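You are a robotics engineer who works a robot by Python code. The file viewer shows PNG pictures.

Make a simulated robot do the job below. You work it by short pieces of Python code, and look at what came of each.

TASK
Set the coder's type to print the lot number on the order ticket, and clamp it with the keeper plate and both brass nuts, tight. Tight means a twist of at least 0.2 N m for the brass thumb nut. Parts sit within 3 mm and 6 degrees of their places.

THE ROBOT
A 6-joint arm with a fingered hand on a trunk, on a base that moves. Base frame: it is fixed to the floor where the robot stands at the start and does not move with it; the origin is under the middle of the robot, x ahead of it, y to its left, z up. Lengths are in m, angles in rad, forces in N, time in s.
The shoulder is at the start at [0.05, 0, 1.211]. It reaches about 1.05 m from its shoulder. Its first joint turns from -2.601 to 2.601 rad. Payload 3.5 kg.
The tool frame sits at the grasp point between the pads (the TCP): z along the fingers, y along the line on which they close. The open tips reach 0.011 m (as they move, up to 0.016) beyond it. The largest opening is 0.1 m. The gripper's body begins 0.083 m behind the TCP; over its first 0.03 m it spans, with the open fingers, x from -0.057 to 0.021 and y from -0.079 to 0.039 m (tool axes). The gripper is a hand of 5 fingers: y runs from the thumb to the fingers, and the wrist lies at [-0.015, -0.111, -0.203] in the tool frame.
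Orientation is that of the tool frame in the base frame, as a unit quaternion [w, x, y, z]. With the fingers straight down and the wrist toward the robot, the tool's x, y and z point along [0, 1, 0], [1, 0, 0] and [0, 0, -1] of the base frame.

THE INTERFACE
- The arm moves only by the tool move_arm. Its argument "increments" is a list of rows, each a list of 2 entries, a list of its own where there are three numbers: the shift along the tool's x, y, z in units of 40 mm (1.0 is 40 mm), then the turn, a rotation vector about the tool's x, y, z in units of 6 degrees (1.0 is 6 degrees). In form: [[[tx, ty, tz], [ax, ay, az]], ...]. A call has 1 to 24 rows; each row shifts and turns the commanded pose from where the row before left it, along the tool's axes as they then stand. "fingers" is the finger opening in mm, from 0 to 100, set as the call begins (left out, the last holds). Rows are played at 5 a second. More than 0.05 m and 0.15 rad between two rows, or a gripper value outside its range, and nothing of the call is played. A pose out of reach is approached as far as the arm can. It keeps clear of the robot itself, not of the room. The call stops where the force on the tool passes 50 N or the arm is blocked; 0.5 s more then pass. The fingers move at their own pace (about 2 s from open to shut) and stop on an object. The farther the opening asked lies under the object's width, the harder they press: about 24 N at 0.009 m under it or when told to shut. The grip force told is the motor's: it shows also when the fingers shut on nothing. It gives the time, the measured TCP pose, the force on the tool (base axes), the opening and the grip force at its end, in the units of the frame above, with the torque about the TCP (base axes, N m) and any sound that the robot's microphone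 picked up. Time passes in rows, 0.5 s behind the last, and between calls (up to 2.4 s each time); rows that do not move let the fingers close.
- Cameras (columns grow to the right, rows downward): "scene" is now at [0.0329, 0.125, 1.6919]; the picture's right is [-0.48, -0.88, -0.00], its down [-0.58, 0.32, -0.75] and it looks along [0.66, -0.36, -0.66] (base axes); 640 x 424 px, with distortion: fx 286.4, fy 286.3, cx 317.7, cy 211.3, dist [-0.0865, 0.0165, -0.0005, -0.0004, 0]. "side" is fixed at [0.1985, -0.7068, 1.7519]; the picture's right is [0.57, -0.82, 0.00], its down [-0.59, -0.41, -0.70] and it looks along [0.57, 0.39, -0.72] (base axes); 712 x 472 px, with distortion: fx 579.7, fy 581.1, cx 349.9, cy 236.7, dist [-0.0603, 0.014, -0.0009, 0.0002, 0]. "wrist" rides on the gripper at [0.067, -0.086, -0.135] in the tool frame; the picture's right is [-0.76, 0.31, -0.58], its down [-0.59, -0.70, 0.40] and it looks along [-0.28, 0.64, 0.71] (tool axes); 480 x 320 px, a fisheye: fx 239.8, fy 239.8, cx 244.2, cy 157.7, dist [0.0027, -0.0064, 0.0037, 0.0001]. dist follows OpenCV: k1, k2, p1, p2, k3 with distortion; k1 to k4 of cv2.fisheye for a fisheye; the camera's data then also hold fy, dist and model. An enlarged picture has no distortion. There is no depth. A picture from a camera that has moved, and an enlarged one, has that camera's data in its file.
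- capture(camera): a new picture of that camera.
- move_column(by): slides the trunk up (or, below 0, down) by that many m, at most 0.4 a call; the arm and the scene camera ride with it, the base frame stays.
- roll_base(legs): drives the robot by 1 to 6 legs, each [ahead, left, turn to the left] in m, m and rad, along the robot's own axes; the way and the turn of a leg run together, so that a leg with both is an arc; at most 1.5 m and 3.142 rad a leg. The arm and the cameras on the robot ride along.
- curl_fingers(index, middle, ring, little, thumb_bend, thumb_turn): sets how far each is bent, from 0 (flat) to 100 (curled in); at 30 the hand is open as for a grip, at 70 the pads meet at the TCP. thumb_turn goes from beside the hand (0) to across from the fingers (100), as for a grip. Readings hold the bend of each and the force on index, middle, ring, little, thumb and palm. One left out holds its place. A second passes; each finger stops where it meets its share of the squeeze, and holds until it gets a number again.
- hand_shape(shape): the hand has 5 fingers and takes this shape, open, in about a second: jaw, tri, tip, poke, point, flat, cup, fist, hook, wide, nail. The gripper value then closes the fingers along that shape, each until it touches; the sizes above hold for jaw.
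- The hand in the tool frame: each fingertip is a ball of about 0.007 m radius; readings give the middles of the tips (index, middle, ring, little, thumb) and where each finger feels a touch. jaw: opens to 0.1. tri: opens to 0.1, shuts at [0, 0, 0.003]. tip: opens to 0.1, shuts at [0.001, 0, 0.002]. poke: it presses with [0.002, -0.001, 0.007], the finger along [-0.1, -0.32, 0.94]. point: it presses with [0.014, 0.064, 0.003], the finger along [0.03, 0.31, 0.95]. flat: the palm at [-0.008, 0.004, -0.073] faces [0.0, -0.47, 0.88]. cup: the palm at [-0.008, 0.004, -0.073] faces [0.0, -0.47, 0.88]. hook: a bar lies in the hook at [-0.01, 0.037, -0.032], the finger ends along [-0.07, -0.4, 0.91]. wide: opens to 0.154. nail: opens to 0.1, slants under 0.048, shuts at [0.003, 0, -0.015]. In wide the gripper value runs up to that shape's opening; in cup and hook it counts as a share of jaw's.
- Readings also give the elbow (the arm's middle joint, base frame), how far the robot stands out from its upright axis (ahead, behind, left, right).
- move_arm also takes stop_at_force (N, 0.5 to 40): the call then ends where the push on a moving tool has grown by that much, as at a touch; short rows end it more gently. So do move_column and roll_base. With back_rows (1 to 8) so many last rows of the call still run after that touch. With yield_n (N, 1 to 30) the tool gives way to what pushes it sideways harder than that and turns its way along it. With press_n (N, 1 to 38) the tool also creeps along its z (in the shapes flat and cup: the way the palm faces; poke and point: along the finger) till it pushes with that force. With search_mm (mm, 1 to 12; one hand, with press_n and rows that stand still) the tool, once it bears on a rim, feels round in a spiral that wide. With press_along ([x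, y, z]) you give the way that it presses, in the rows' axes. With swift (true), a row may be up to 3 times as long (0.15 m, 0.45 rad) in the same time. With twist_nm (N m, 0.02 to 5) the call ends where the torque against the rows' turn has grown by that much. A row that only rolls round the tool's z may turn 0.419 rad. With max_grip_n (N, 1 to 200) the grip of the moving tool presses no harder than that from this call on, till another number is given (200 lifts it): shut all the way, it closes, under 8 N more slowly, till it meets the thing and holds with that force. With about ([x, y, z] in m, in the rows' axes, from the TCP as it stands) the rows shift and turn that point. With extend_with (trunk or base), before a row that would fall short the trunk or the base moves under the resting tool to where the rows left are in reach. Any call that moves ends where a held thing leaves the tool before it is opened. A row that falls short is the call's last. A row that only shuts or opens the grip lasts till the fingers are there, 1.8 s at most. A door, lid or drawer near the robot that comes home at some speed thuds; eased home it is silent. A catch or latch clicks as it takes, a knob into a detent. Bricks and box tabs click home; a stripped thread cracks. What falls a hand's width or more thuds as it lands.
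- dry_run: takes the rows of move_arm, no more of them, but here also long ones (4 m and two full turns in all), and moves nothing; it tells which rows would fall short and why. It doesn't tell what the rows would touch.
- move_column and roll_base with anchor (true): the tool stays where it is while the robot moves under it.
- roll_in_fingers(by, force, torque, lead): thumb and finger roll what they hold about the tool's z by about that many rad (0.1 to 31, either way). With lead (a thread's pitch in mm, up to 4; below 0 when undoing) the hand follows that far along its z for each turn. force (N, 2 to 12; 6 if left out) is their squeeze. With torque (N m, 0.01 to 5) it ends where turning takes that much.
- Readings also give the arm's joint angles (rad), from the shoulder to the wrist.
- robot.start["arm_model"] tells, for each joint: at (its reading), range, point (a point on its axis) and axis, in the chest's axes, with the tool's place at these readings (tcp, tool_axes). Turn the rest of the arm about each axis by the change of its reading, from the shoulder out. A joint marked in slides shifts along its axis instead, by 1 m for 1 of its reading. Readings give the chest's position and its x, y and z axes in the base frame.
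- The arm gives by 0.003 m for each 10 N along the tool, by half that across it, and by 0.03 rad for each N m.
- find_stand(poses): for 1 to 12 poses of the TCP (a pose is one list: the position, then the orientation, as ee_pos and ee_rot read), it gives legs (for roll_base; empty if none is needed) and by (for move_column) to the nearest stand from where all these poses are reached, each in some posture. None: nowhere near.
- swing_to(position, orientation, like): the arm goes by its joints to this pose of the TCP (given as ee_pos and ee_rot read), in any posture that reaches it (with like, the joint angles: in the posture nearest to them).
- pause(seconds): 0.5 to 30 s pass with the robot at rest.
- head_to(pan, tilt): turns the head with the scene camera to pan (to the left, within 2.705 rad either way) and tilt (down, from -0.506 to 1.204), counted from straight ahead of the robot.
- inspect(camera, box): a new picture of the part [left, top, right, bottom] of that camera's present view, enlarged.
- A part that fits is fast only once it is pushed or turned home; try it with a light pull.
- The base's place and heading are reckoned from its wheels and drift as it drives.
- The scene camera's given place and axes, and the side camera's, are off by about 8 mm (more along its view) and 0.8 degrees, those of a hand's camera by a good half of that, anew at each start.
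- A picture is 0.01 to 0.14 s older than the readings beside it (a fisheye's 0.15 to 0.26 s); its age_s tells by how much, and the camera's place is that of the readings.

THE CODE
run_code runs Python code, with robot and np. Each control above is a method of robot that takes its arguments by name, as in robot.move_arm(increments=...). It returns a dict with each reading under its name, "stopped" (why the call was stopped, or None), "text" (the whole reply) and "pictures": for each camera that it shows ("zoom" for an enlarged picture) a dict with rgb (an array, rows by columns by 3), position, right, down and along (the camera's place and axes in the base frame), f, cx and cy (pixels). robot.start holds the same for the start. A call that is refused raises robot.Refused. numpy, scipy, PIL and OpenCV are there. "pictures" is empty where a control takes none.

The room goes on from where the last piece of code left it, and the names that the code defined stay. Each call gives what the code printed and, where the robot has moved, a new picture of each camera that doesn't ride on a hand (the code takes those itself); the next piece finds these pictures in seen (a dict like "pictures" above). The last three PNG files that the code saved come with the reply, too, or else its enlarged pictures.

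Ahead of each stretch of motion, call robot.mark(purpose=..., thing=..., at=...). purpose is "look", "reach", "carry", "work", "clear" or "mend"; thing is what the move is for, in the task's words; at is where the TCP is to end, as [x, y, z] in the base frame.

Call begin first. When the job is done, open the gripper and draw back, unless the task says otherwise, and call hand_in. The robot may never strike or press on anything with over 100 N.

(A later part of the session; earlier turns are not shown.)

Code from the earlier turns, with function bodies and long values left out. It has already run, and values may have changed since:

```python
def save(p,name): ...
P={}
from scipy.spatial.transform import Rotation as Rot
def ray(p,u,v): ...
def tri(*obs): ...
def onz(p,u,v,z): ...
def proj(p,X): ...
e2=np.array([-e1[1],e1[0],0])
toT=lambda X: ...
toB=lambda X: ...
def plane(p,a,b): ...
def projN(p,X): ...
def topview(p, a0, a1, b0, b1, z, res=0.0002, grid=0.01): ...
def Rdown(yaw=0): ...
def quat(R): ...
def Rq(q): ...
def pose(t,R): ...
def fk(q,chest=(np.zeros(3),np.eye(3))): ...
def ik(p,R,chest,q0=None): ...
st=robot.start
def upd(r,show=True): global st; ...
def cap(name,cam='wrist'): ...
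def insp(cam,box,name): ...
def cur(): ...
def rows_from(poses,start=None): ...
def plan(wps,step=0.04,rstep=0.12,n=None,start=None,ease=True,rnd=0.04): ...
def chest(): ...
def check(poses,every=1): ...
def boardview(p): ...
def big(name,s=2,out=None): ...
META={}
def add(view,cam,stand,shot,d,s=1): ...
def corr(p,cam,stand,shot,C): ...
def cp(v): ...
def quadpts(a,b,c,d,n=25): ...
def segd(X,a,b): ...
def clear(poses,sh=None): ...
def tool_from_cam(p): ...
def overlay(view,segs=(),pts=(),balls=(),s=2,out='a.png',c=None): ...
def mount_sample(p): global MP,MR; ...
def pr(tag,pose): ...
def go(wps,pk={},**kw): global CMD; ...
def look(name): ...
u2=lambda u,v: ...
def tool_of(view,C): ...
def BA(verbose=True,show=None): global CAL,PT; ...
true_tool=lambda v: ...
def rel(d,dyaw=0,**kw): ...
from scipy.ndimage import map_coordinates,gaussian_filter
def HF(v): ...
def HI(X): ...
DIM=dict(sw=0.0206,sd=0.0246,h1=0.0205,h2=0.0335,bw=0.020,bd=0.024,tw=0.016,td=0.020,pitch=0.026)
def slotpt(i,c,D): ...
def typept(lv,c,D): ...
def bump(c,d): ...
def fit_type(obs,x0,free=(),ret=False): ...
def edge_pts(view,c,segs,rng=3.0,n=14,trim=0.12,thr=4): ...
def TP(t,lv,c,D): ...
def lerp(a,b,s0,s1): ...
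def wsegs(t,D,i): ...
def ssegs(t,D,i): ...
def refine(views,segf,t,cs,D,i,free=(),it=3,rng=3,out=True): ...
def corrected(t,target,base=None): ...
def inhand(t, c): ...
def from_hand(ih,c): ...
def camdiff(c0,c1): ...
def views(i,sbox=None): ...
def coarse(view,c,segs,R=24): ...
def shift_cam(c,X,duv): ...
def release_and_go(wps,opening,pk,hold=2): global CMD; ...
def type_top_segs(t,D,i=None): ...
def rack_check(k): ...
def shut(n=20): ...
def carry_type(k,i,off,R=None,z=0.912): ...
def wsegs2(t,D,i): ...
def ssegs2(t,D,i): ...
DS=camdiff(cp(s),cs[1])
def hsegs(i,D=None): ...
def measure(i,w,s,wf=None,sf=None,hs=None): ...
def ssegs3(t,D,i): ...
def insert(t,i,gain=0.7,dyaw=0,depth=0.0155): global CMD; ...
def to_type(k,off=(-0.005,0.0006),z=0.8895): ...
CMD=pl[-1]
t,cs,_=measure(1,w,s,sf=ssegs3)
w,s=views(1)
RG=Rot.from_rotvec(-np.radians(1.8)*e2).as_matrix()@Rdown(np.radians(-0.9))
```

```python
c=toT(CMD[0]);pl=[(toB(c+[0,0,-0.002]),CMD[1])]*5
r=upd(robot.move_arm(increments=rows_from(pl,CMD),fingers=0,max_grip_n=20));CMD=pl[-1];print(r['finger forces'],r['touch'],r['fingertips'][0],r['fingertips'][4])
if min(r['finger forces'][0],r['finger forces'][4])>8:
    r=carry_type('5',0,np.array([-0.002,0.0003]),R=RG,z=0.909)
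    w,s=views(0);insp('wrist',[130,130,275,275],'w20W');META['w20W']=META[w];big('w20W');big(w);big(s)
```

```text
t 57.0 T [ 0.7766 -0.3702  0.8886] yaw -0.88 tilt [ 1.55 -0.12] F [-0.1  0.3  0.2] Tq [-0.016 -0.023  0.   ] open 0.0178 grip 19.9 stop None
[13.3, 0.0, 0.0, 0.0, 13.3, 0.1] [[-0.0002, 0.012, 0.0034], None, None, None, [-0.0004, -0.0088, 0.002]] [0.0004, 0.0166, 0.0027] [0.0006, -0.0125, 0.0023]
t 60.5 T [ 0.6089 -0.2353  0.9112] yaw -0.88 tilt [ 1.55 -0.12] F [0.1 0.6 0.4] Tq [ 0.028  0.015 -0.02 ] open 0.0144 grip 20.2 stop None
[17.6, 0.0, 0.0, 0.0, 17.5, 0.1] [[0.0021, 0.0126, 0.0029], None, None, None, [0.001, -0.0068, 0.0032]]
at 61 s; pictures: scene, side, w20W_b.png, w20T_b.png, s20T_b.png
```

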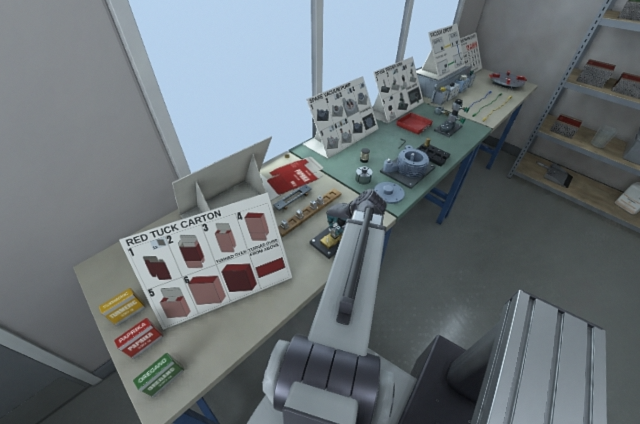

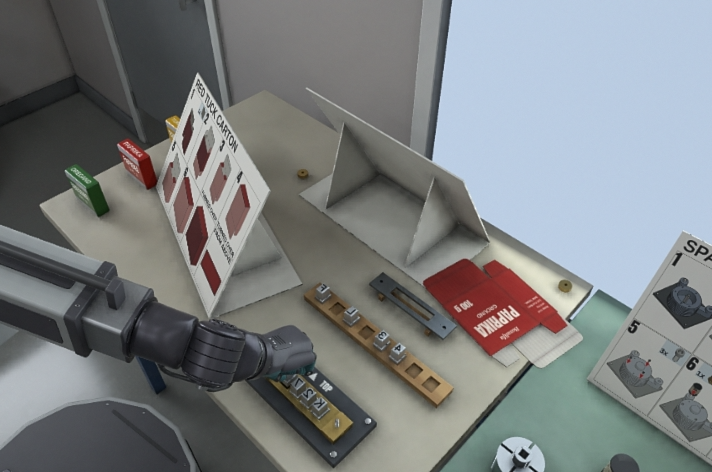

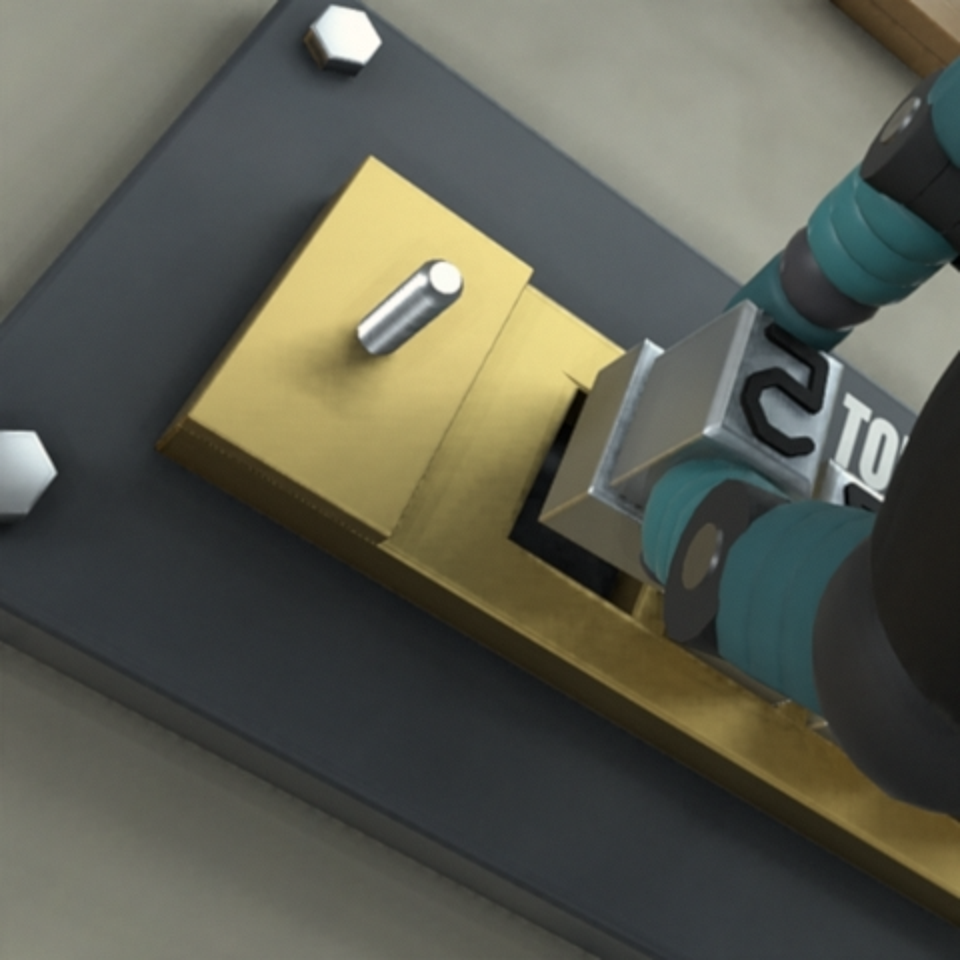

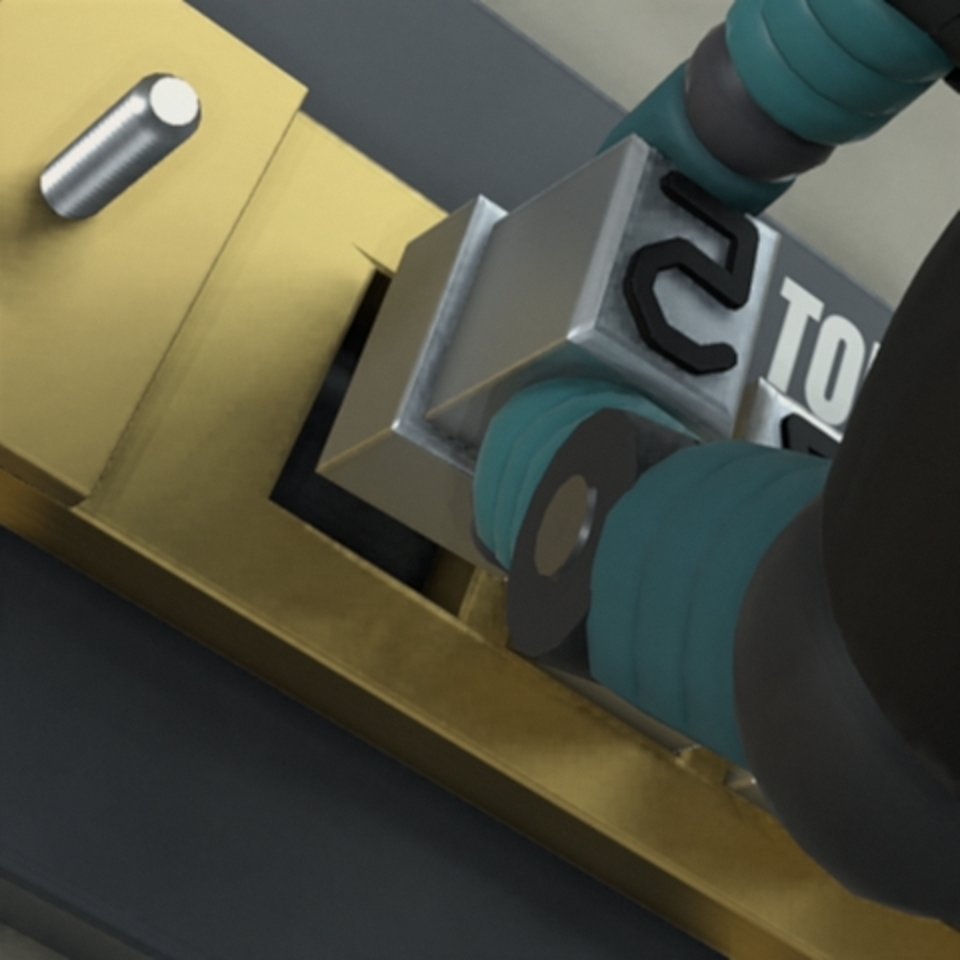

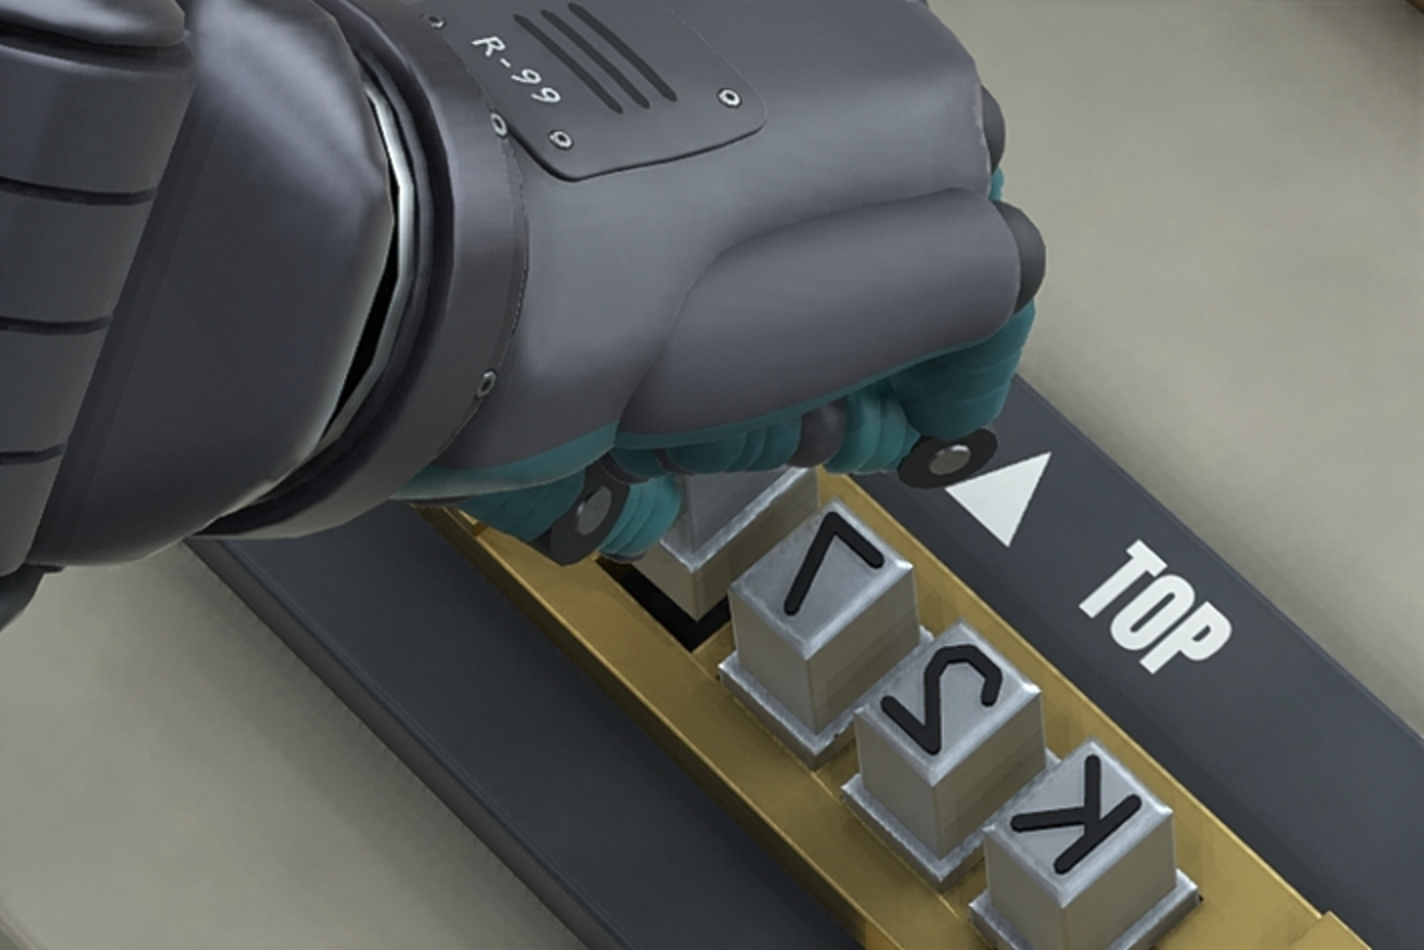

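```python
obs={w:{'s0FL':(377,267),'s0NL':(269,499),'s0NR':(460,617),'stL':(175,100),
 't_FL':(635,135),'t_FR':(781,234),'t_NL':(568,336),'f_FL':(483,194),'f_NL':(394,429),'b_FL':(409,243),'b_NL':(316,471)},
 s:{'b_NR':(697,623),'f_NR':(692,572),'s0NR':(692,652),'s0NL':(597,561),'TA':(1051,451),'TR':(1008,548)}}
t,cs,D=fit_type(obs,[0,0.039,0.005])
def wsegs0(t,D,i):
    S=lambda j,c:HF(slotpt(j,c,D));return wsegs(t,D,0)[:8]+[(S(0,'FL'),S(0,'NL')),lerp(S(0,'NL'),S(0,'NR'),0,.9)]
t,cs,_=refine([w,s],[wsegs0,ssegs3],t,cs,DIM,0,rng=2,it=3)
```

```text
bottom centre mm [ 1.09 39.21  5.94] sd [0.14 0.11 0.24] rot deg [-0.    1.82  1.94] [0.22 0.23 0.23]
{}
{'w20T:t_FL': array([-0.1, -1.3]), 's20T:TA': array([-2.1, -1.4])}
edges: bottom centre mm [ 1.23 39.23  5.96] slot b 39.0 sd [0.06 0.04 0.1 ] rot deg [-0.27  1.08  2.5 ] [0.18 0.26 0.11] med res 0.25 [137, 69]
{}
at 61 s; pictures: a.png, b.png
```

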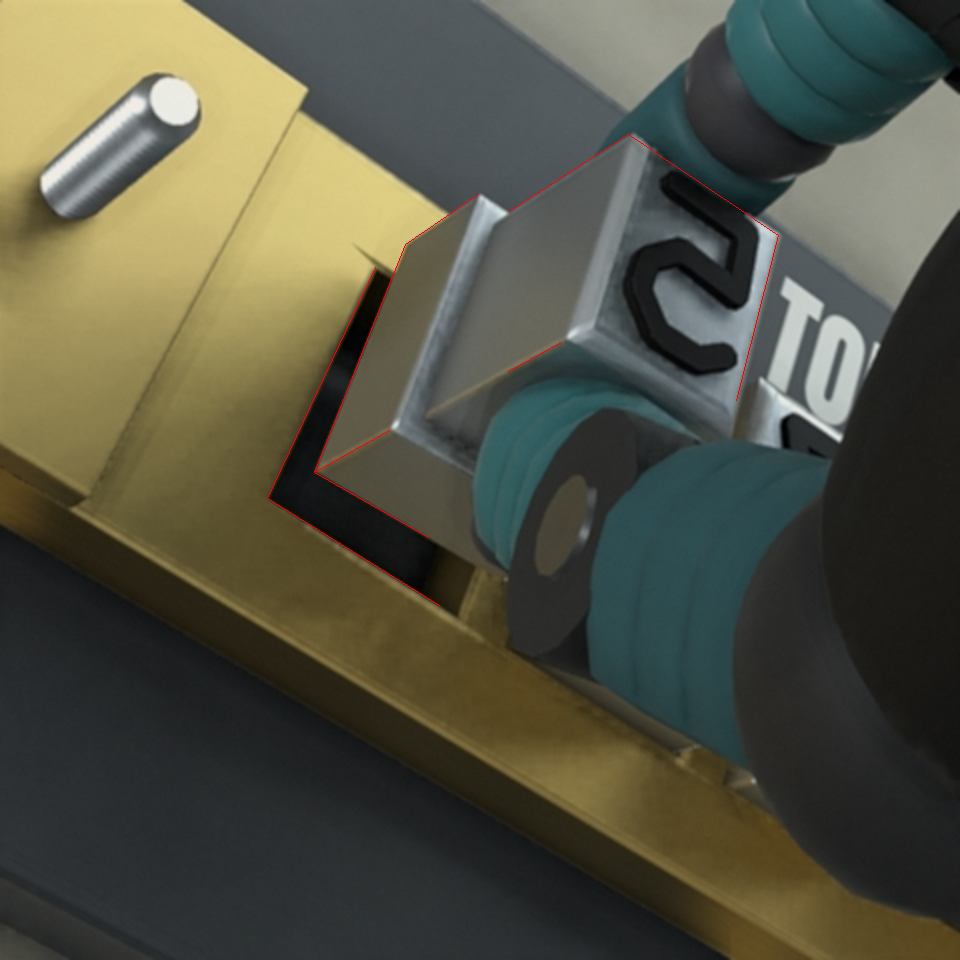

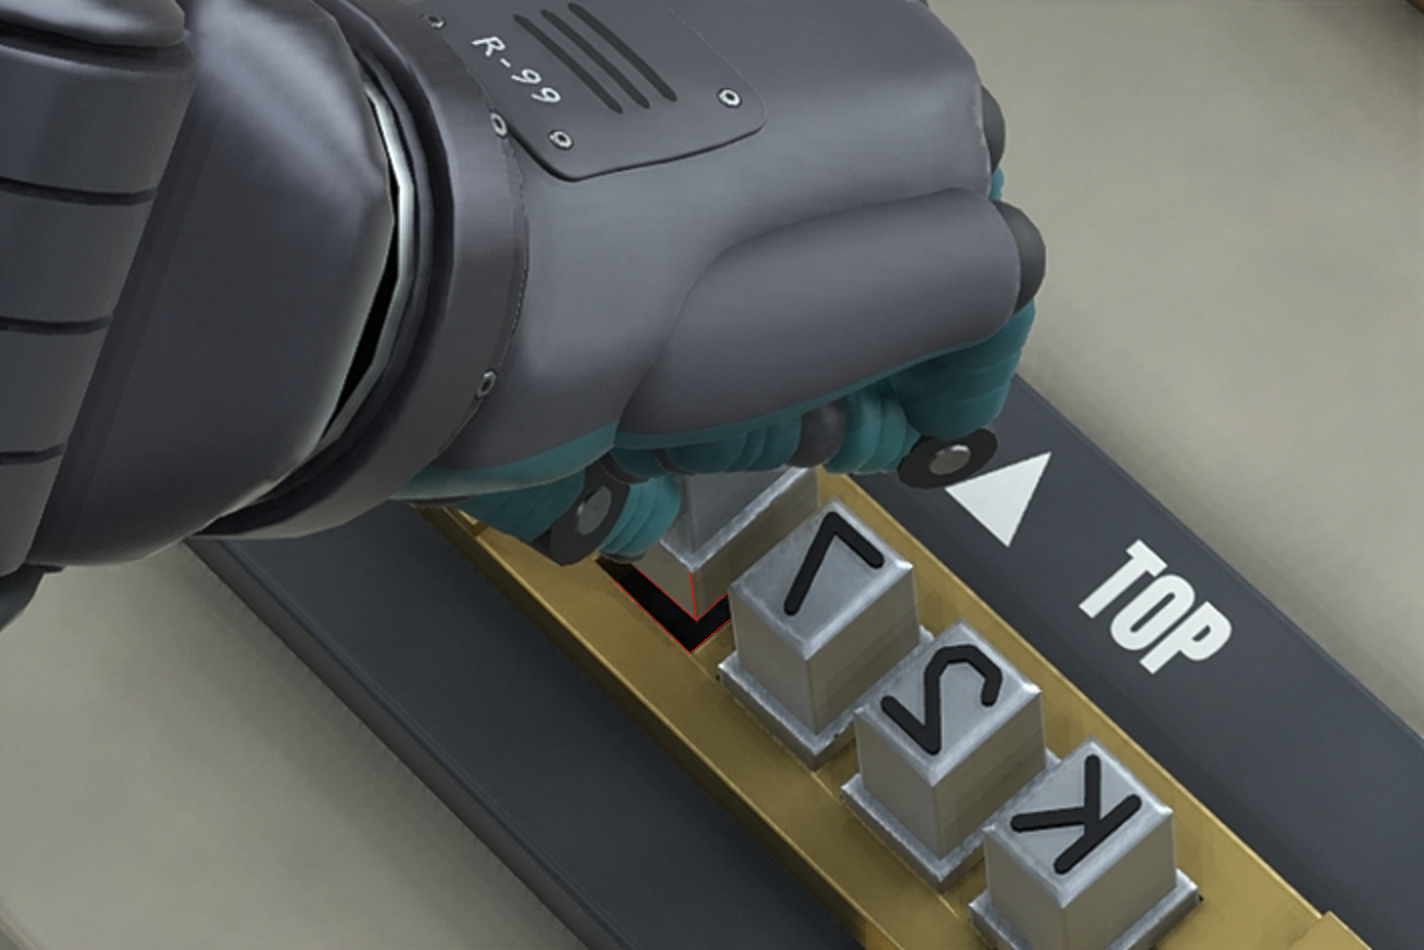

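```python
t[3:]=np.radians([-0.1,1.2,2.3]);IH=inhand(t,cs[0])
r=go([corrected(t,[-0.0001,0.039,0.0025])],pk=dict(n=3),hold=2)
w,s=views(0);S=lambda j,c:HF(slotpt(j,c,DIM))
c1=bump(cp(w),camdiff(cp('w20T'),cs[0]));uv=projN(c1,PT['stL']);print(uv*2)
img=np.asarray(P[w]['rgb']).astype(float).mean(2);u0,v0=uv.astype(int);sub=img[v0-25:v0+26,u0-25:u0+26];m=gaussian_filter(sub,5);iv,iu=np.unravel_index(np.argmax(gaussian_filter(np.asarray(P[w]['rgb'])[v0-25:v0+26,u0-25:u0+26,2].astype(float),5)),sub.shape)
duv=np.array([u0-25+iu,v0-25+iv])-uv;print('stud shift',duv);c1=shift_cam(c1,PT['stL'],duv*0.9)
t0=from_hand(IH,c1);d2=coarse(w,c1,wsegs(t0,DIM,0)[:8],R=12);t0[:3]=HI(HF(t0[:3])+(c1['right']*d2[0]+c1['down']*d2[1])*0.18/c1['f']);print(d2)
t,cs,_=refine([w,s],[wsegs0,ssegs3],t0,[c1,bump(cp(s),DS)],DIM,0,rng=2.5,it=4)
```

```text
t 61.6 T [ 0.6066 -0.2342  0.9073] yaw -3.24 tilt [ 3.01 -0.24] F [-0.6  0.3 -1.1] Tq [-0.033  0.015  0.02 ] open 0.0173 grip 20.4 stop None
[208.5052  82.2229]
stud shift [-0.2526 -1.1115]
[-6.  2.]
edges: bottom centre mm [-1.61 41.41  2.14] slot b 39.0 sd [0.15 0.15 0.34] rot deg [ 1.41  1.1  -0.04] [0.44 0.63 0.22] med res 0.39 [78, 41]
{}
at 62 s; pictures: scene, side, s21T.png, a.png, b.png
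```

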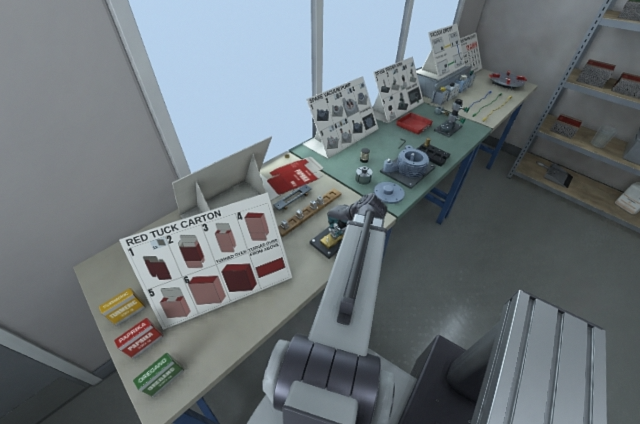

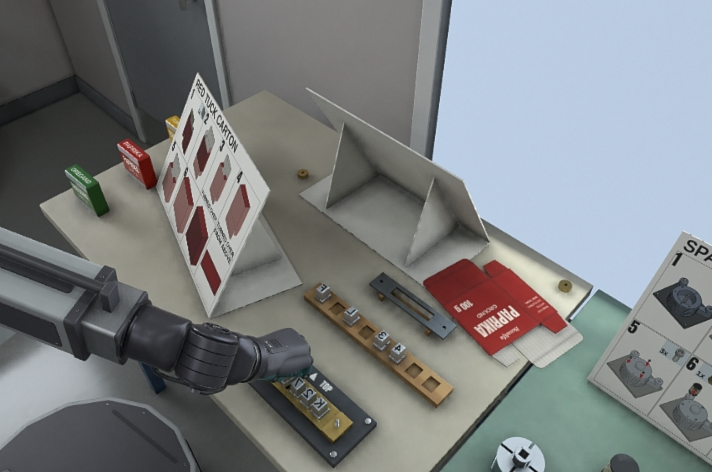

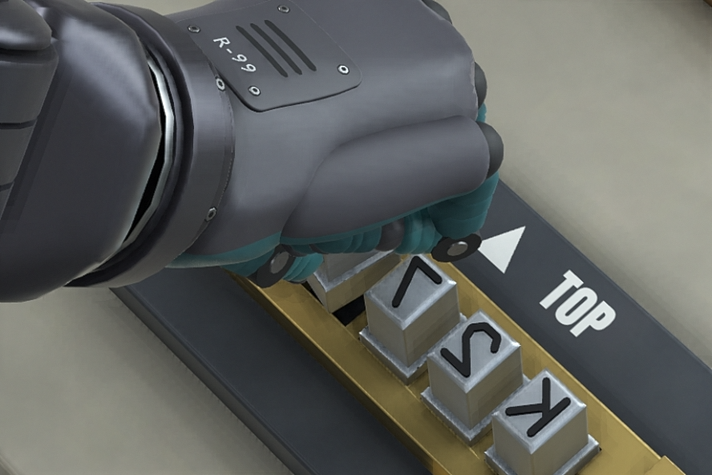

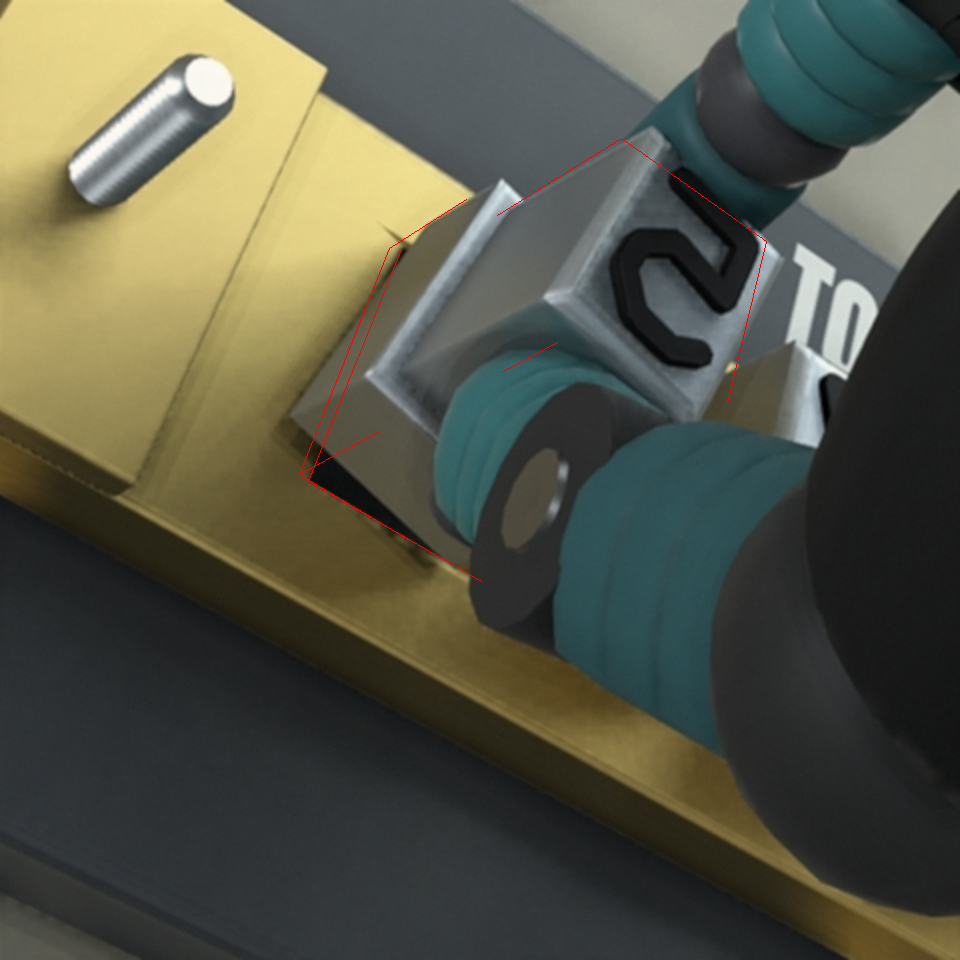

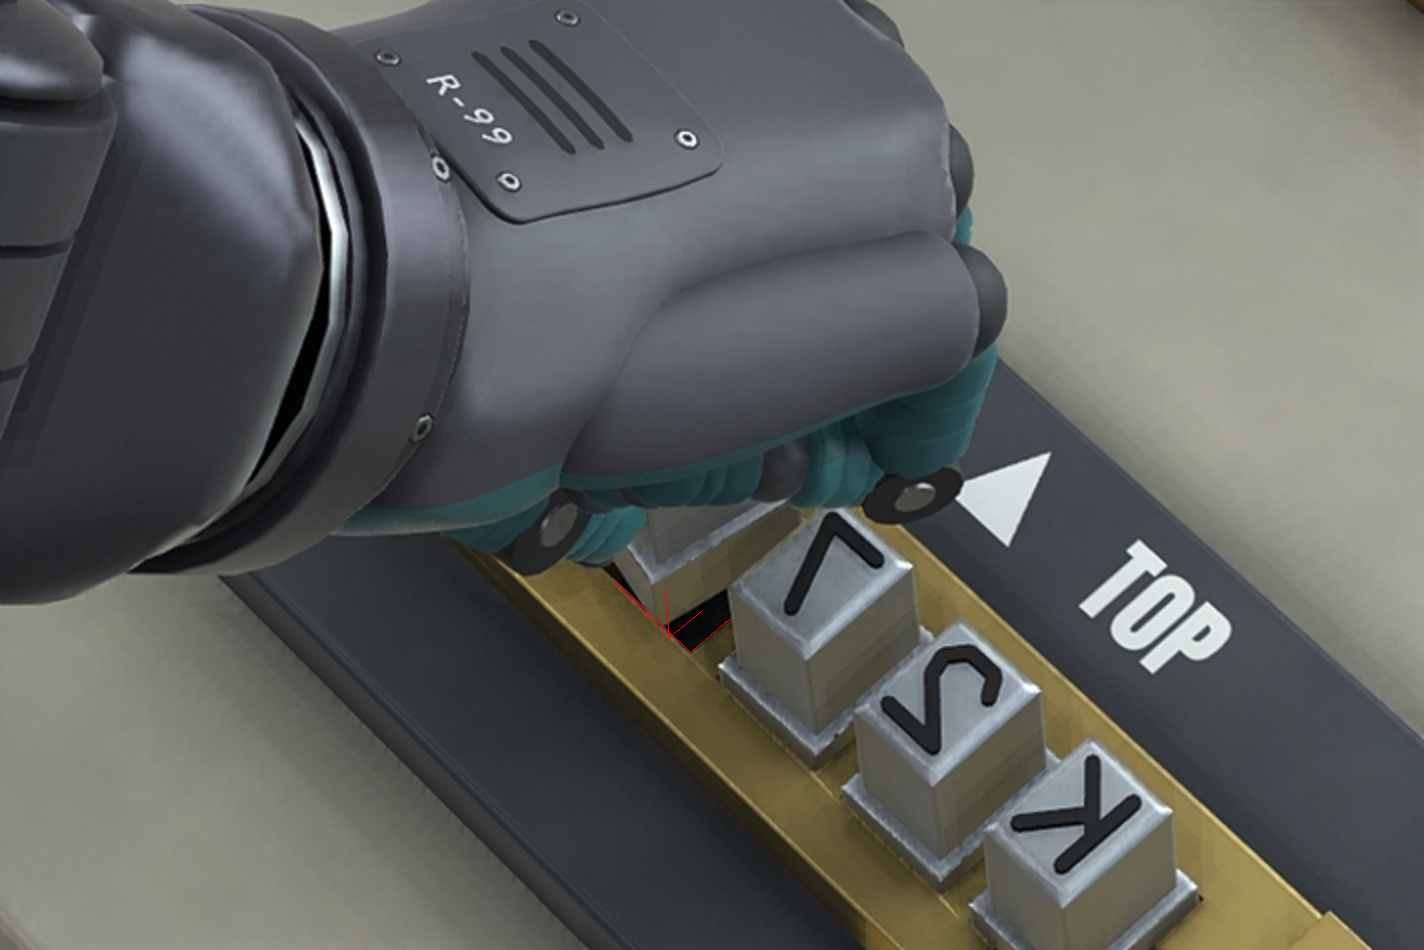

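```python
print(st['text'])
obs={w:{'s0FL':(407,246),'s0NL':(308,481),'stL':(208,80),
 't_FL':(652,127),'t_FR':(784,258),'t_NL':(545,296),'t_NR':(693,424),'f_FL':(502,179),'f_NL':(367,374),'b_NL':(289,415),'b_FL':(425,228)},
 s:{'b_NR':(664,626),'f_NR':(653,579),'s0NR':(692,652),'TA':(1051,451),'TR':(1008,548)}}
t,cs,D=fit_type(obs,[0,0.039,0.003])
def wsegs0b(t,D,i):
    S=lambda j,c:HF(slotpt(j,c,D));return wsegs(t,D,0)[:8]+[lerp(S(0,'NL'),S(0,'NR'),0,.5),lerp(S(0,'NL'),S(0,'FL'),0,.15)]
t,cs,_=refine([w,s],[wsegs0b,ssegs3],t,cs,DIM,0,rng=2,it=3)
```

```text
time_s: 61.6
ee_pos: [0.5586, -0.3328, 0.9073]
ee_rot: [0.021, 0.782, 0.623, 0.016]
ft_force: [-0.5, 0.4, -1.1]
mean force: [-0.19, 0.33, -0.27]
wrist_torque: [-0.03, 0.02, 0.02]
opening: 0.0173
gripper_force: 20.4
shape: tip
bend: [62.0, 100.0, 100.0, 100.0, 66.0, 100.0]
finger forces: [17.7, 0.0, 0.0, 0.0, 17.7, 0.0]
fingertips: [[0.0002, 0.0163, 0.0033], [-0.0084, -0.0157, -0.0485], [-0.0226, -0.019, -0.0538], [-0.0317, -0.0171, -0.0629], [0.0023, -0.0123, 0.0022]]
touch: [[0.0014, 0.0124, 0.0031], -, -, -, [0.0029, -0.0067, 0.0021]]
joint angles: [1.248, 1.36, 0.0, 0.03, 0.679, -1.061, -1.276]
elbow: [0.407, -0.2283, 1.125]
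joints allow a turn about the tool's z of: [0.175, -1.92]
trunk travel left (down, up): [-0.706, 0.004]
robot x, y, heading: [0.2291, 0.1548, 0.003]
stands out: [0.367, 0.339, 0.32, 0.551]
chest position: [0.2294, 0.1537, 1.2117]
chest axes: [[1.0, -0.0026, 0.0014], [0.0026, 1.0, 0.0004], [-0.0014, -0.0004, 1.0]]
head pan, tilt: [-0.951, 0.798]
bottom centre mm [ 0.62 41.59  1.15] sd [0.18 0.13 0.3 ] rot deg [  1.55  -0.05 -12.1 ] [0.22 0.23 0.23]
{}
{'w21T:t_FL': array([ 0.1, -1.3]), 'w21T:t_NR': array([-1. ,  6.1]), 's21T:b_NR': array([-1.4, -0.1]), 's21T:TA': array([-1.9, -2.5]), 's21T:TR': array([-0.4, -1.5])}
edges: bottom centre mm [ 0.32 41.54  1.77] slot b 39.0 sd [0.07 0.06 0.12] rot deg [  1.13  -0.98 -11.62] [0.24 0.38 0.12] med res 0.35 [112, 68]
{}
at 62 s; pictures: a.png, b.png
```

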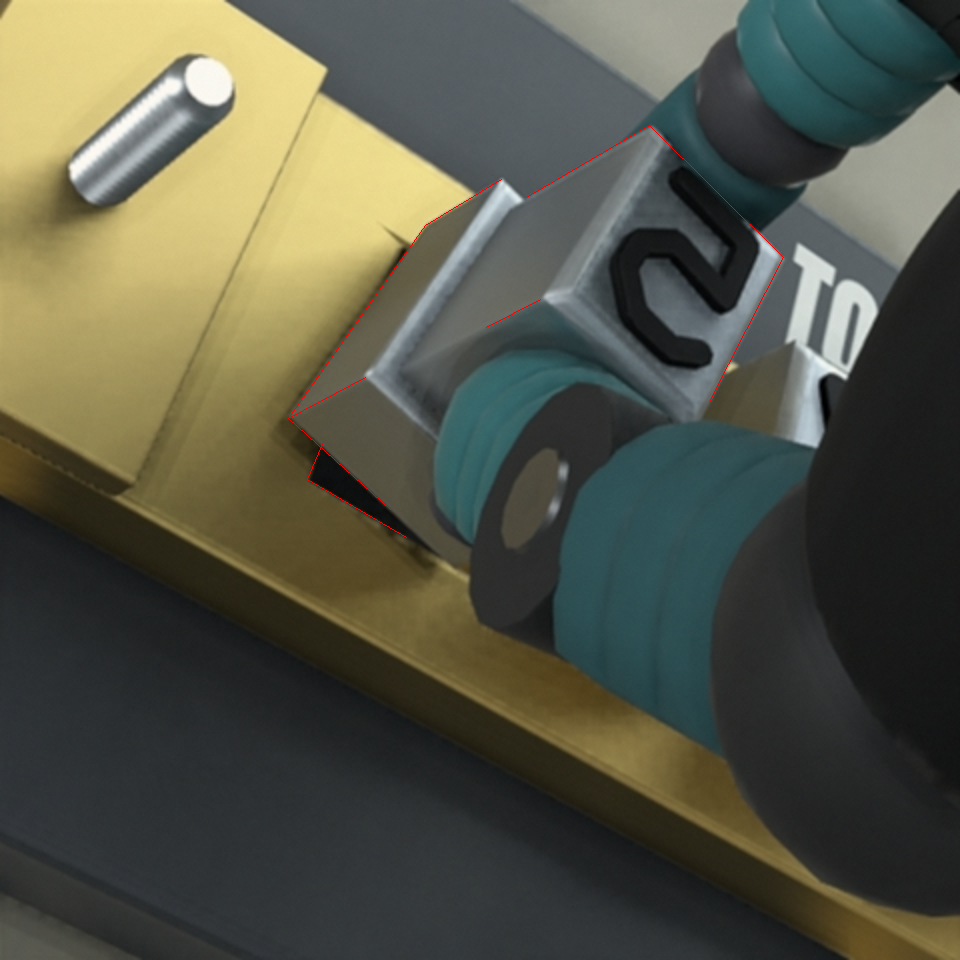

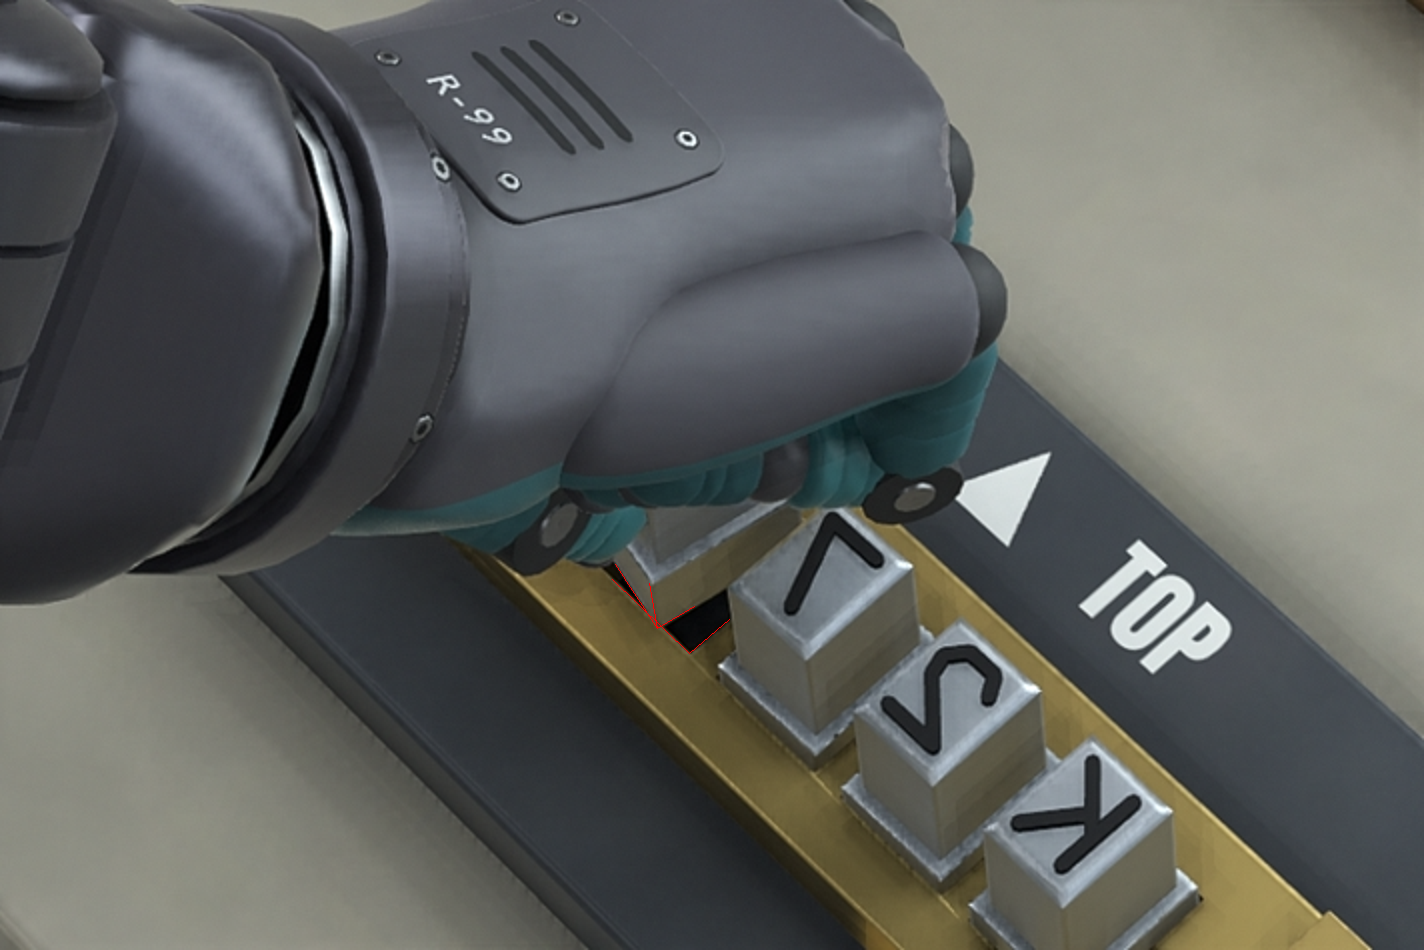

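```python
IH=inhand(t,cs[0]);DW21=camdiff(cp(w),cs[0])
r=upd(robot.pause(seconds=4));print(r['fingertips'][0],r['fingertips'][4],r['touch'])
w,s=views(0);big(w);big(s)
```

```text
t 65.6 T [ 0.6066 -0.2341  0.9073] yaw -3.24 tilt [ 3.01 -0.24] F [ 0.2 -1.  -0.2] Tq [-0.026  0.036  0.01 ] open 0.0174 grip 19.5 stop None
[0.0029, 0.0163, 0.0045] [0.0029, -0.0117, 0.0022] [[0.0014, 0.0134, 0.0027], None, None, None, [0.0015, -0.0071, 0.0031]]
at 66 s; pictures: scene, side, s22T.png, w22T_b.png, s22T_b.png
```

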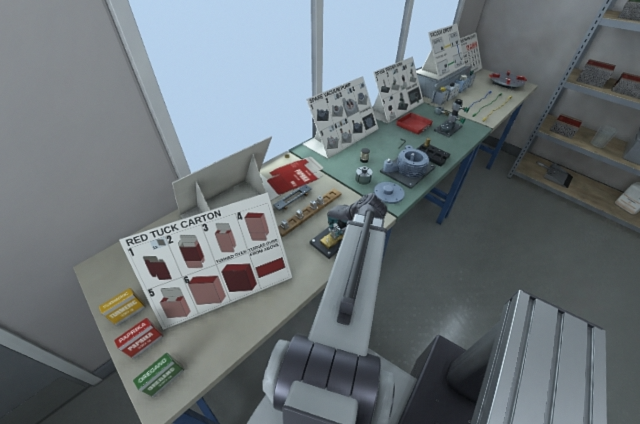

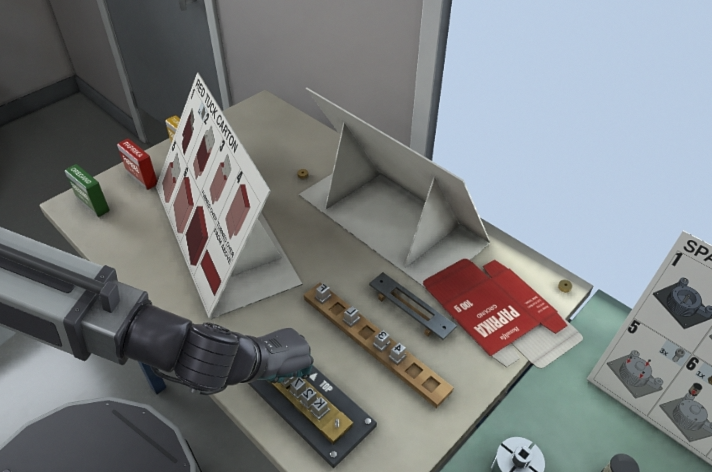

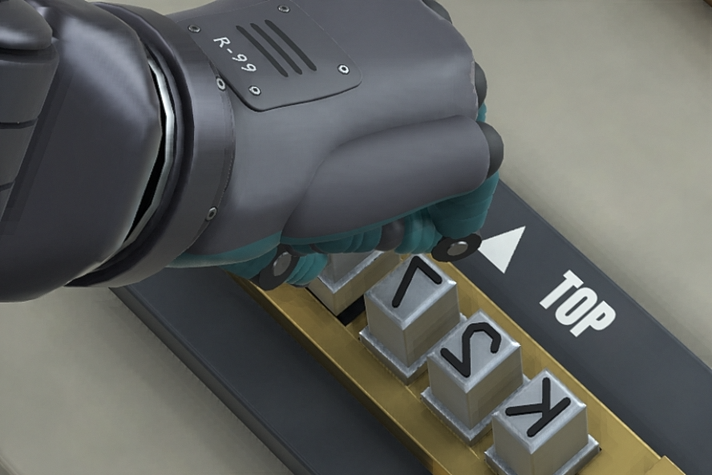

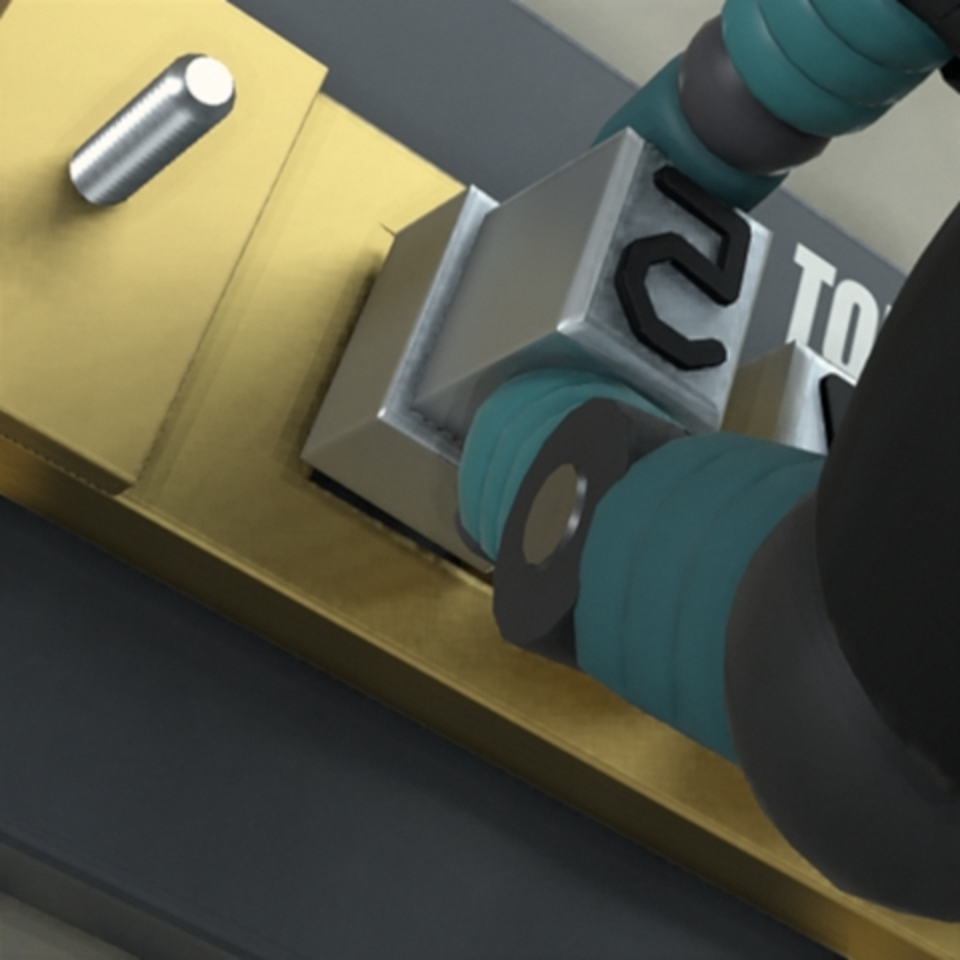

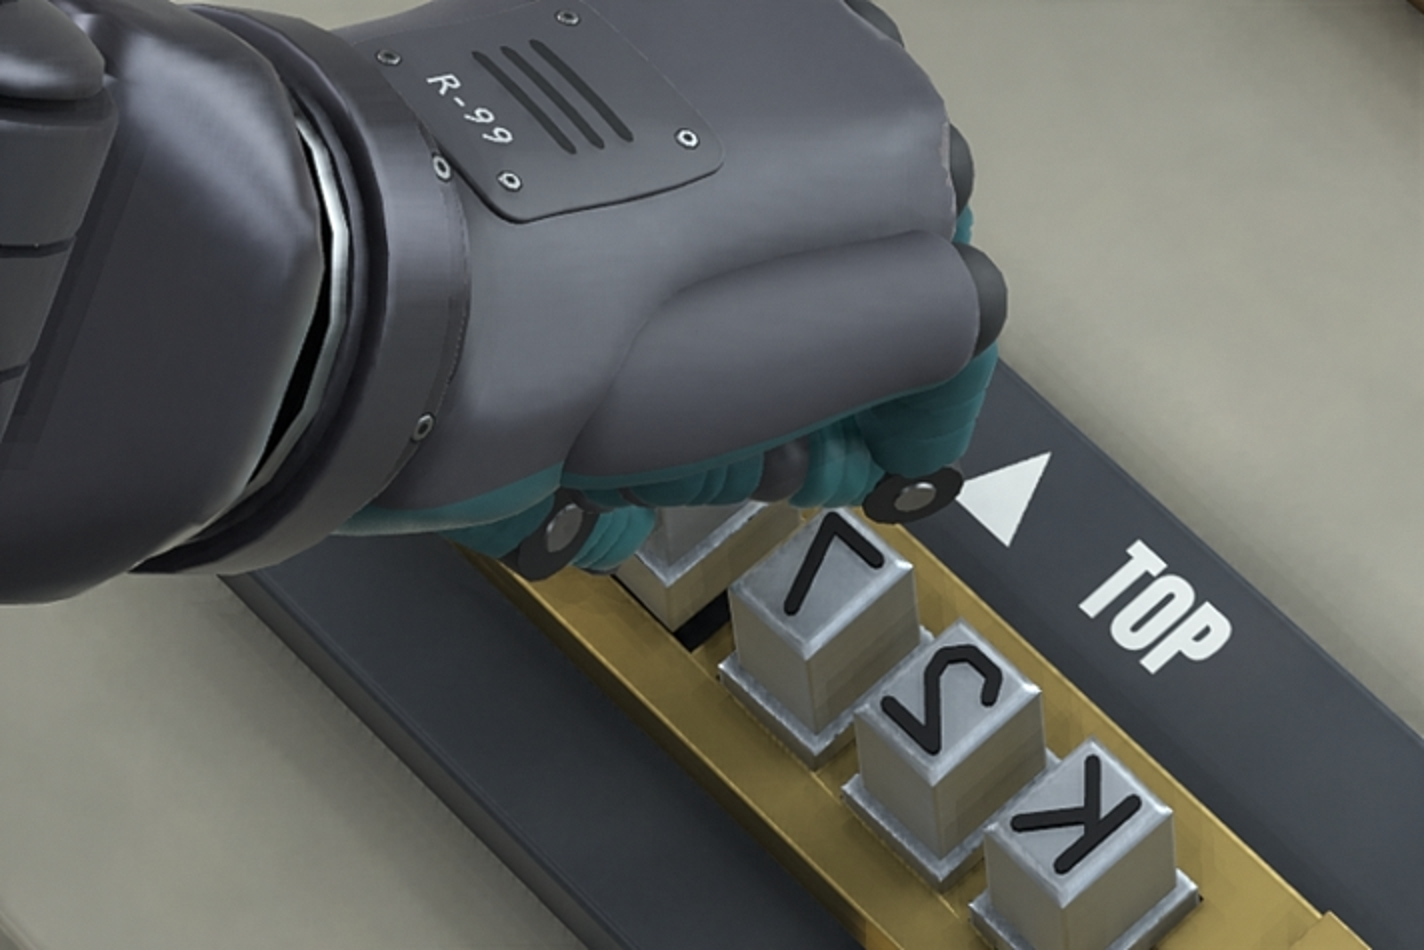

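```python
obs={w:{'s0NL':(308,481),'stL':(209,80),'s0NR':(492,587),
 't_FL':(629,126),'t_FR':(773,230),'t_NL':(559,325),'f_FL':(472,184),'f_NL':(379,416),'b_NL':(302,460),'b_FL':(396,235)},
 s:{'b_NR':(671,632),'f_NR':(666,585),'s0NR':(692,652),'TA':(1051,451),'TR':(1008,548)}}
t,cs,D=fit_type(obs,[0,0.039,0.003])
def wsegs0c(t,D,i):
    S=lambda j,c:HF(slotpt(j,c,D));return wsegs(t,D,0)[:8]+[lerp(S(0,'NL'),S(0,'NR'),0,.85)]
t,cs,_=refine([w,s],[wsegs0c,ssegs3],t,cs,DIM,0,rng=2,it=3)
```

```text
bottom centre mm [-1.18 41.58  2.88] sd [0.16 0.12 0.27] rot deg [ 1.04  0.94 -0.94] [0.22 0.22 0.24]
{}
{'w22T:s0NL': array([-0.2, -2.3]), 'w22T:stL': array([-1.1,  0.5]), 'w22T:s0NR': array([3.8, 0.7]), 's22T:TA': array([-1.9, -1.9])}
edges: bottom centre mm [-1.81 40.44  4.91] slot b 39.0 sd [0.18 0.2  0.37] rot deg [ 1.    0.   -0.76] [0.19 0.26 0.1 ] med res 0.15 [117, 62]
{}
at 66 s; pictures: a.png, b.png
```

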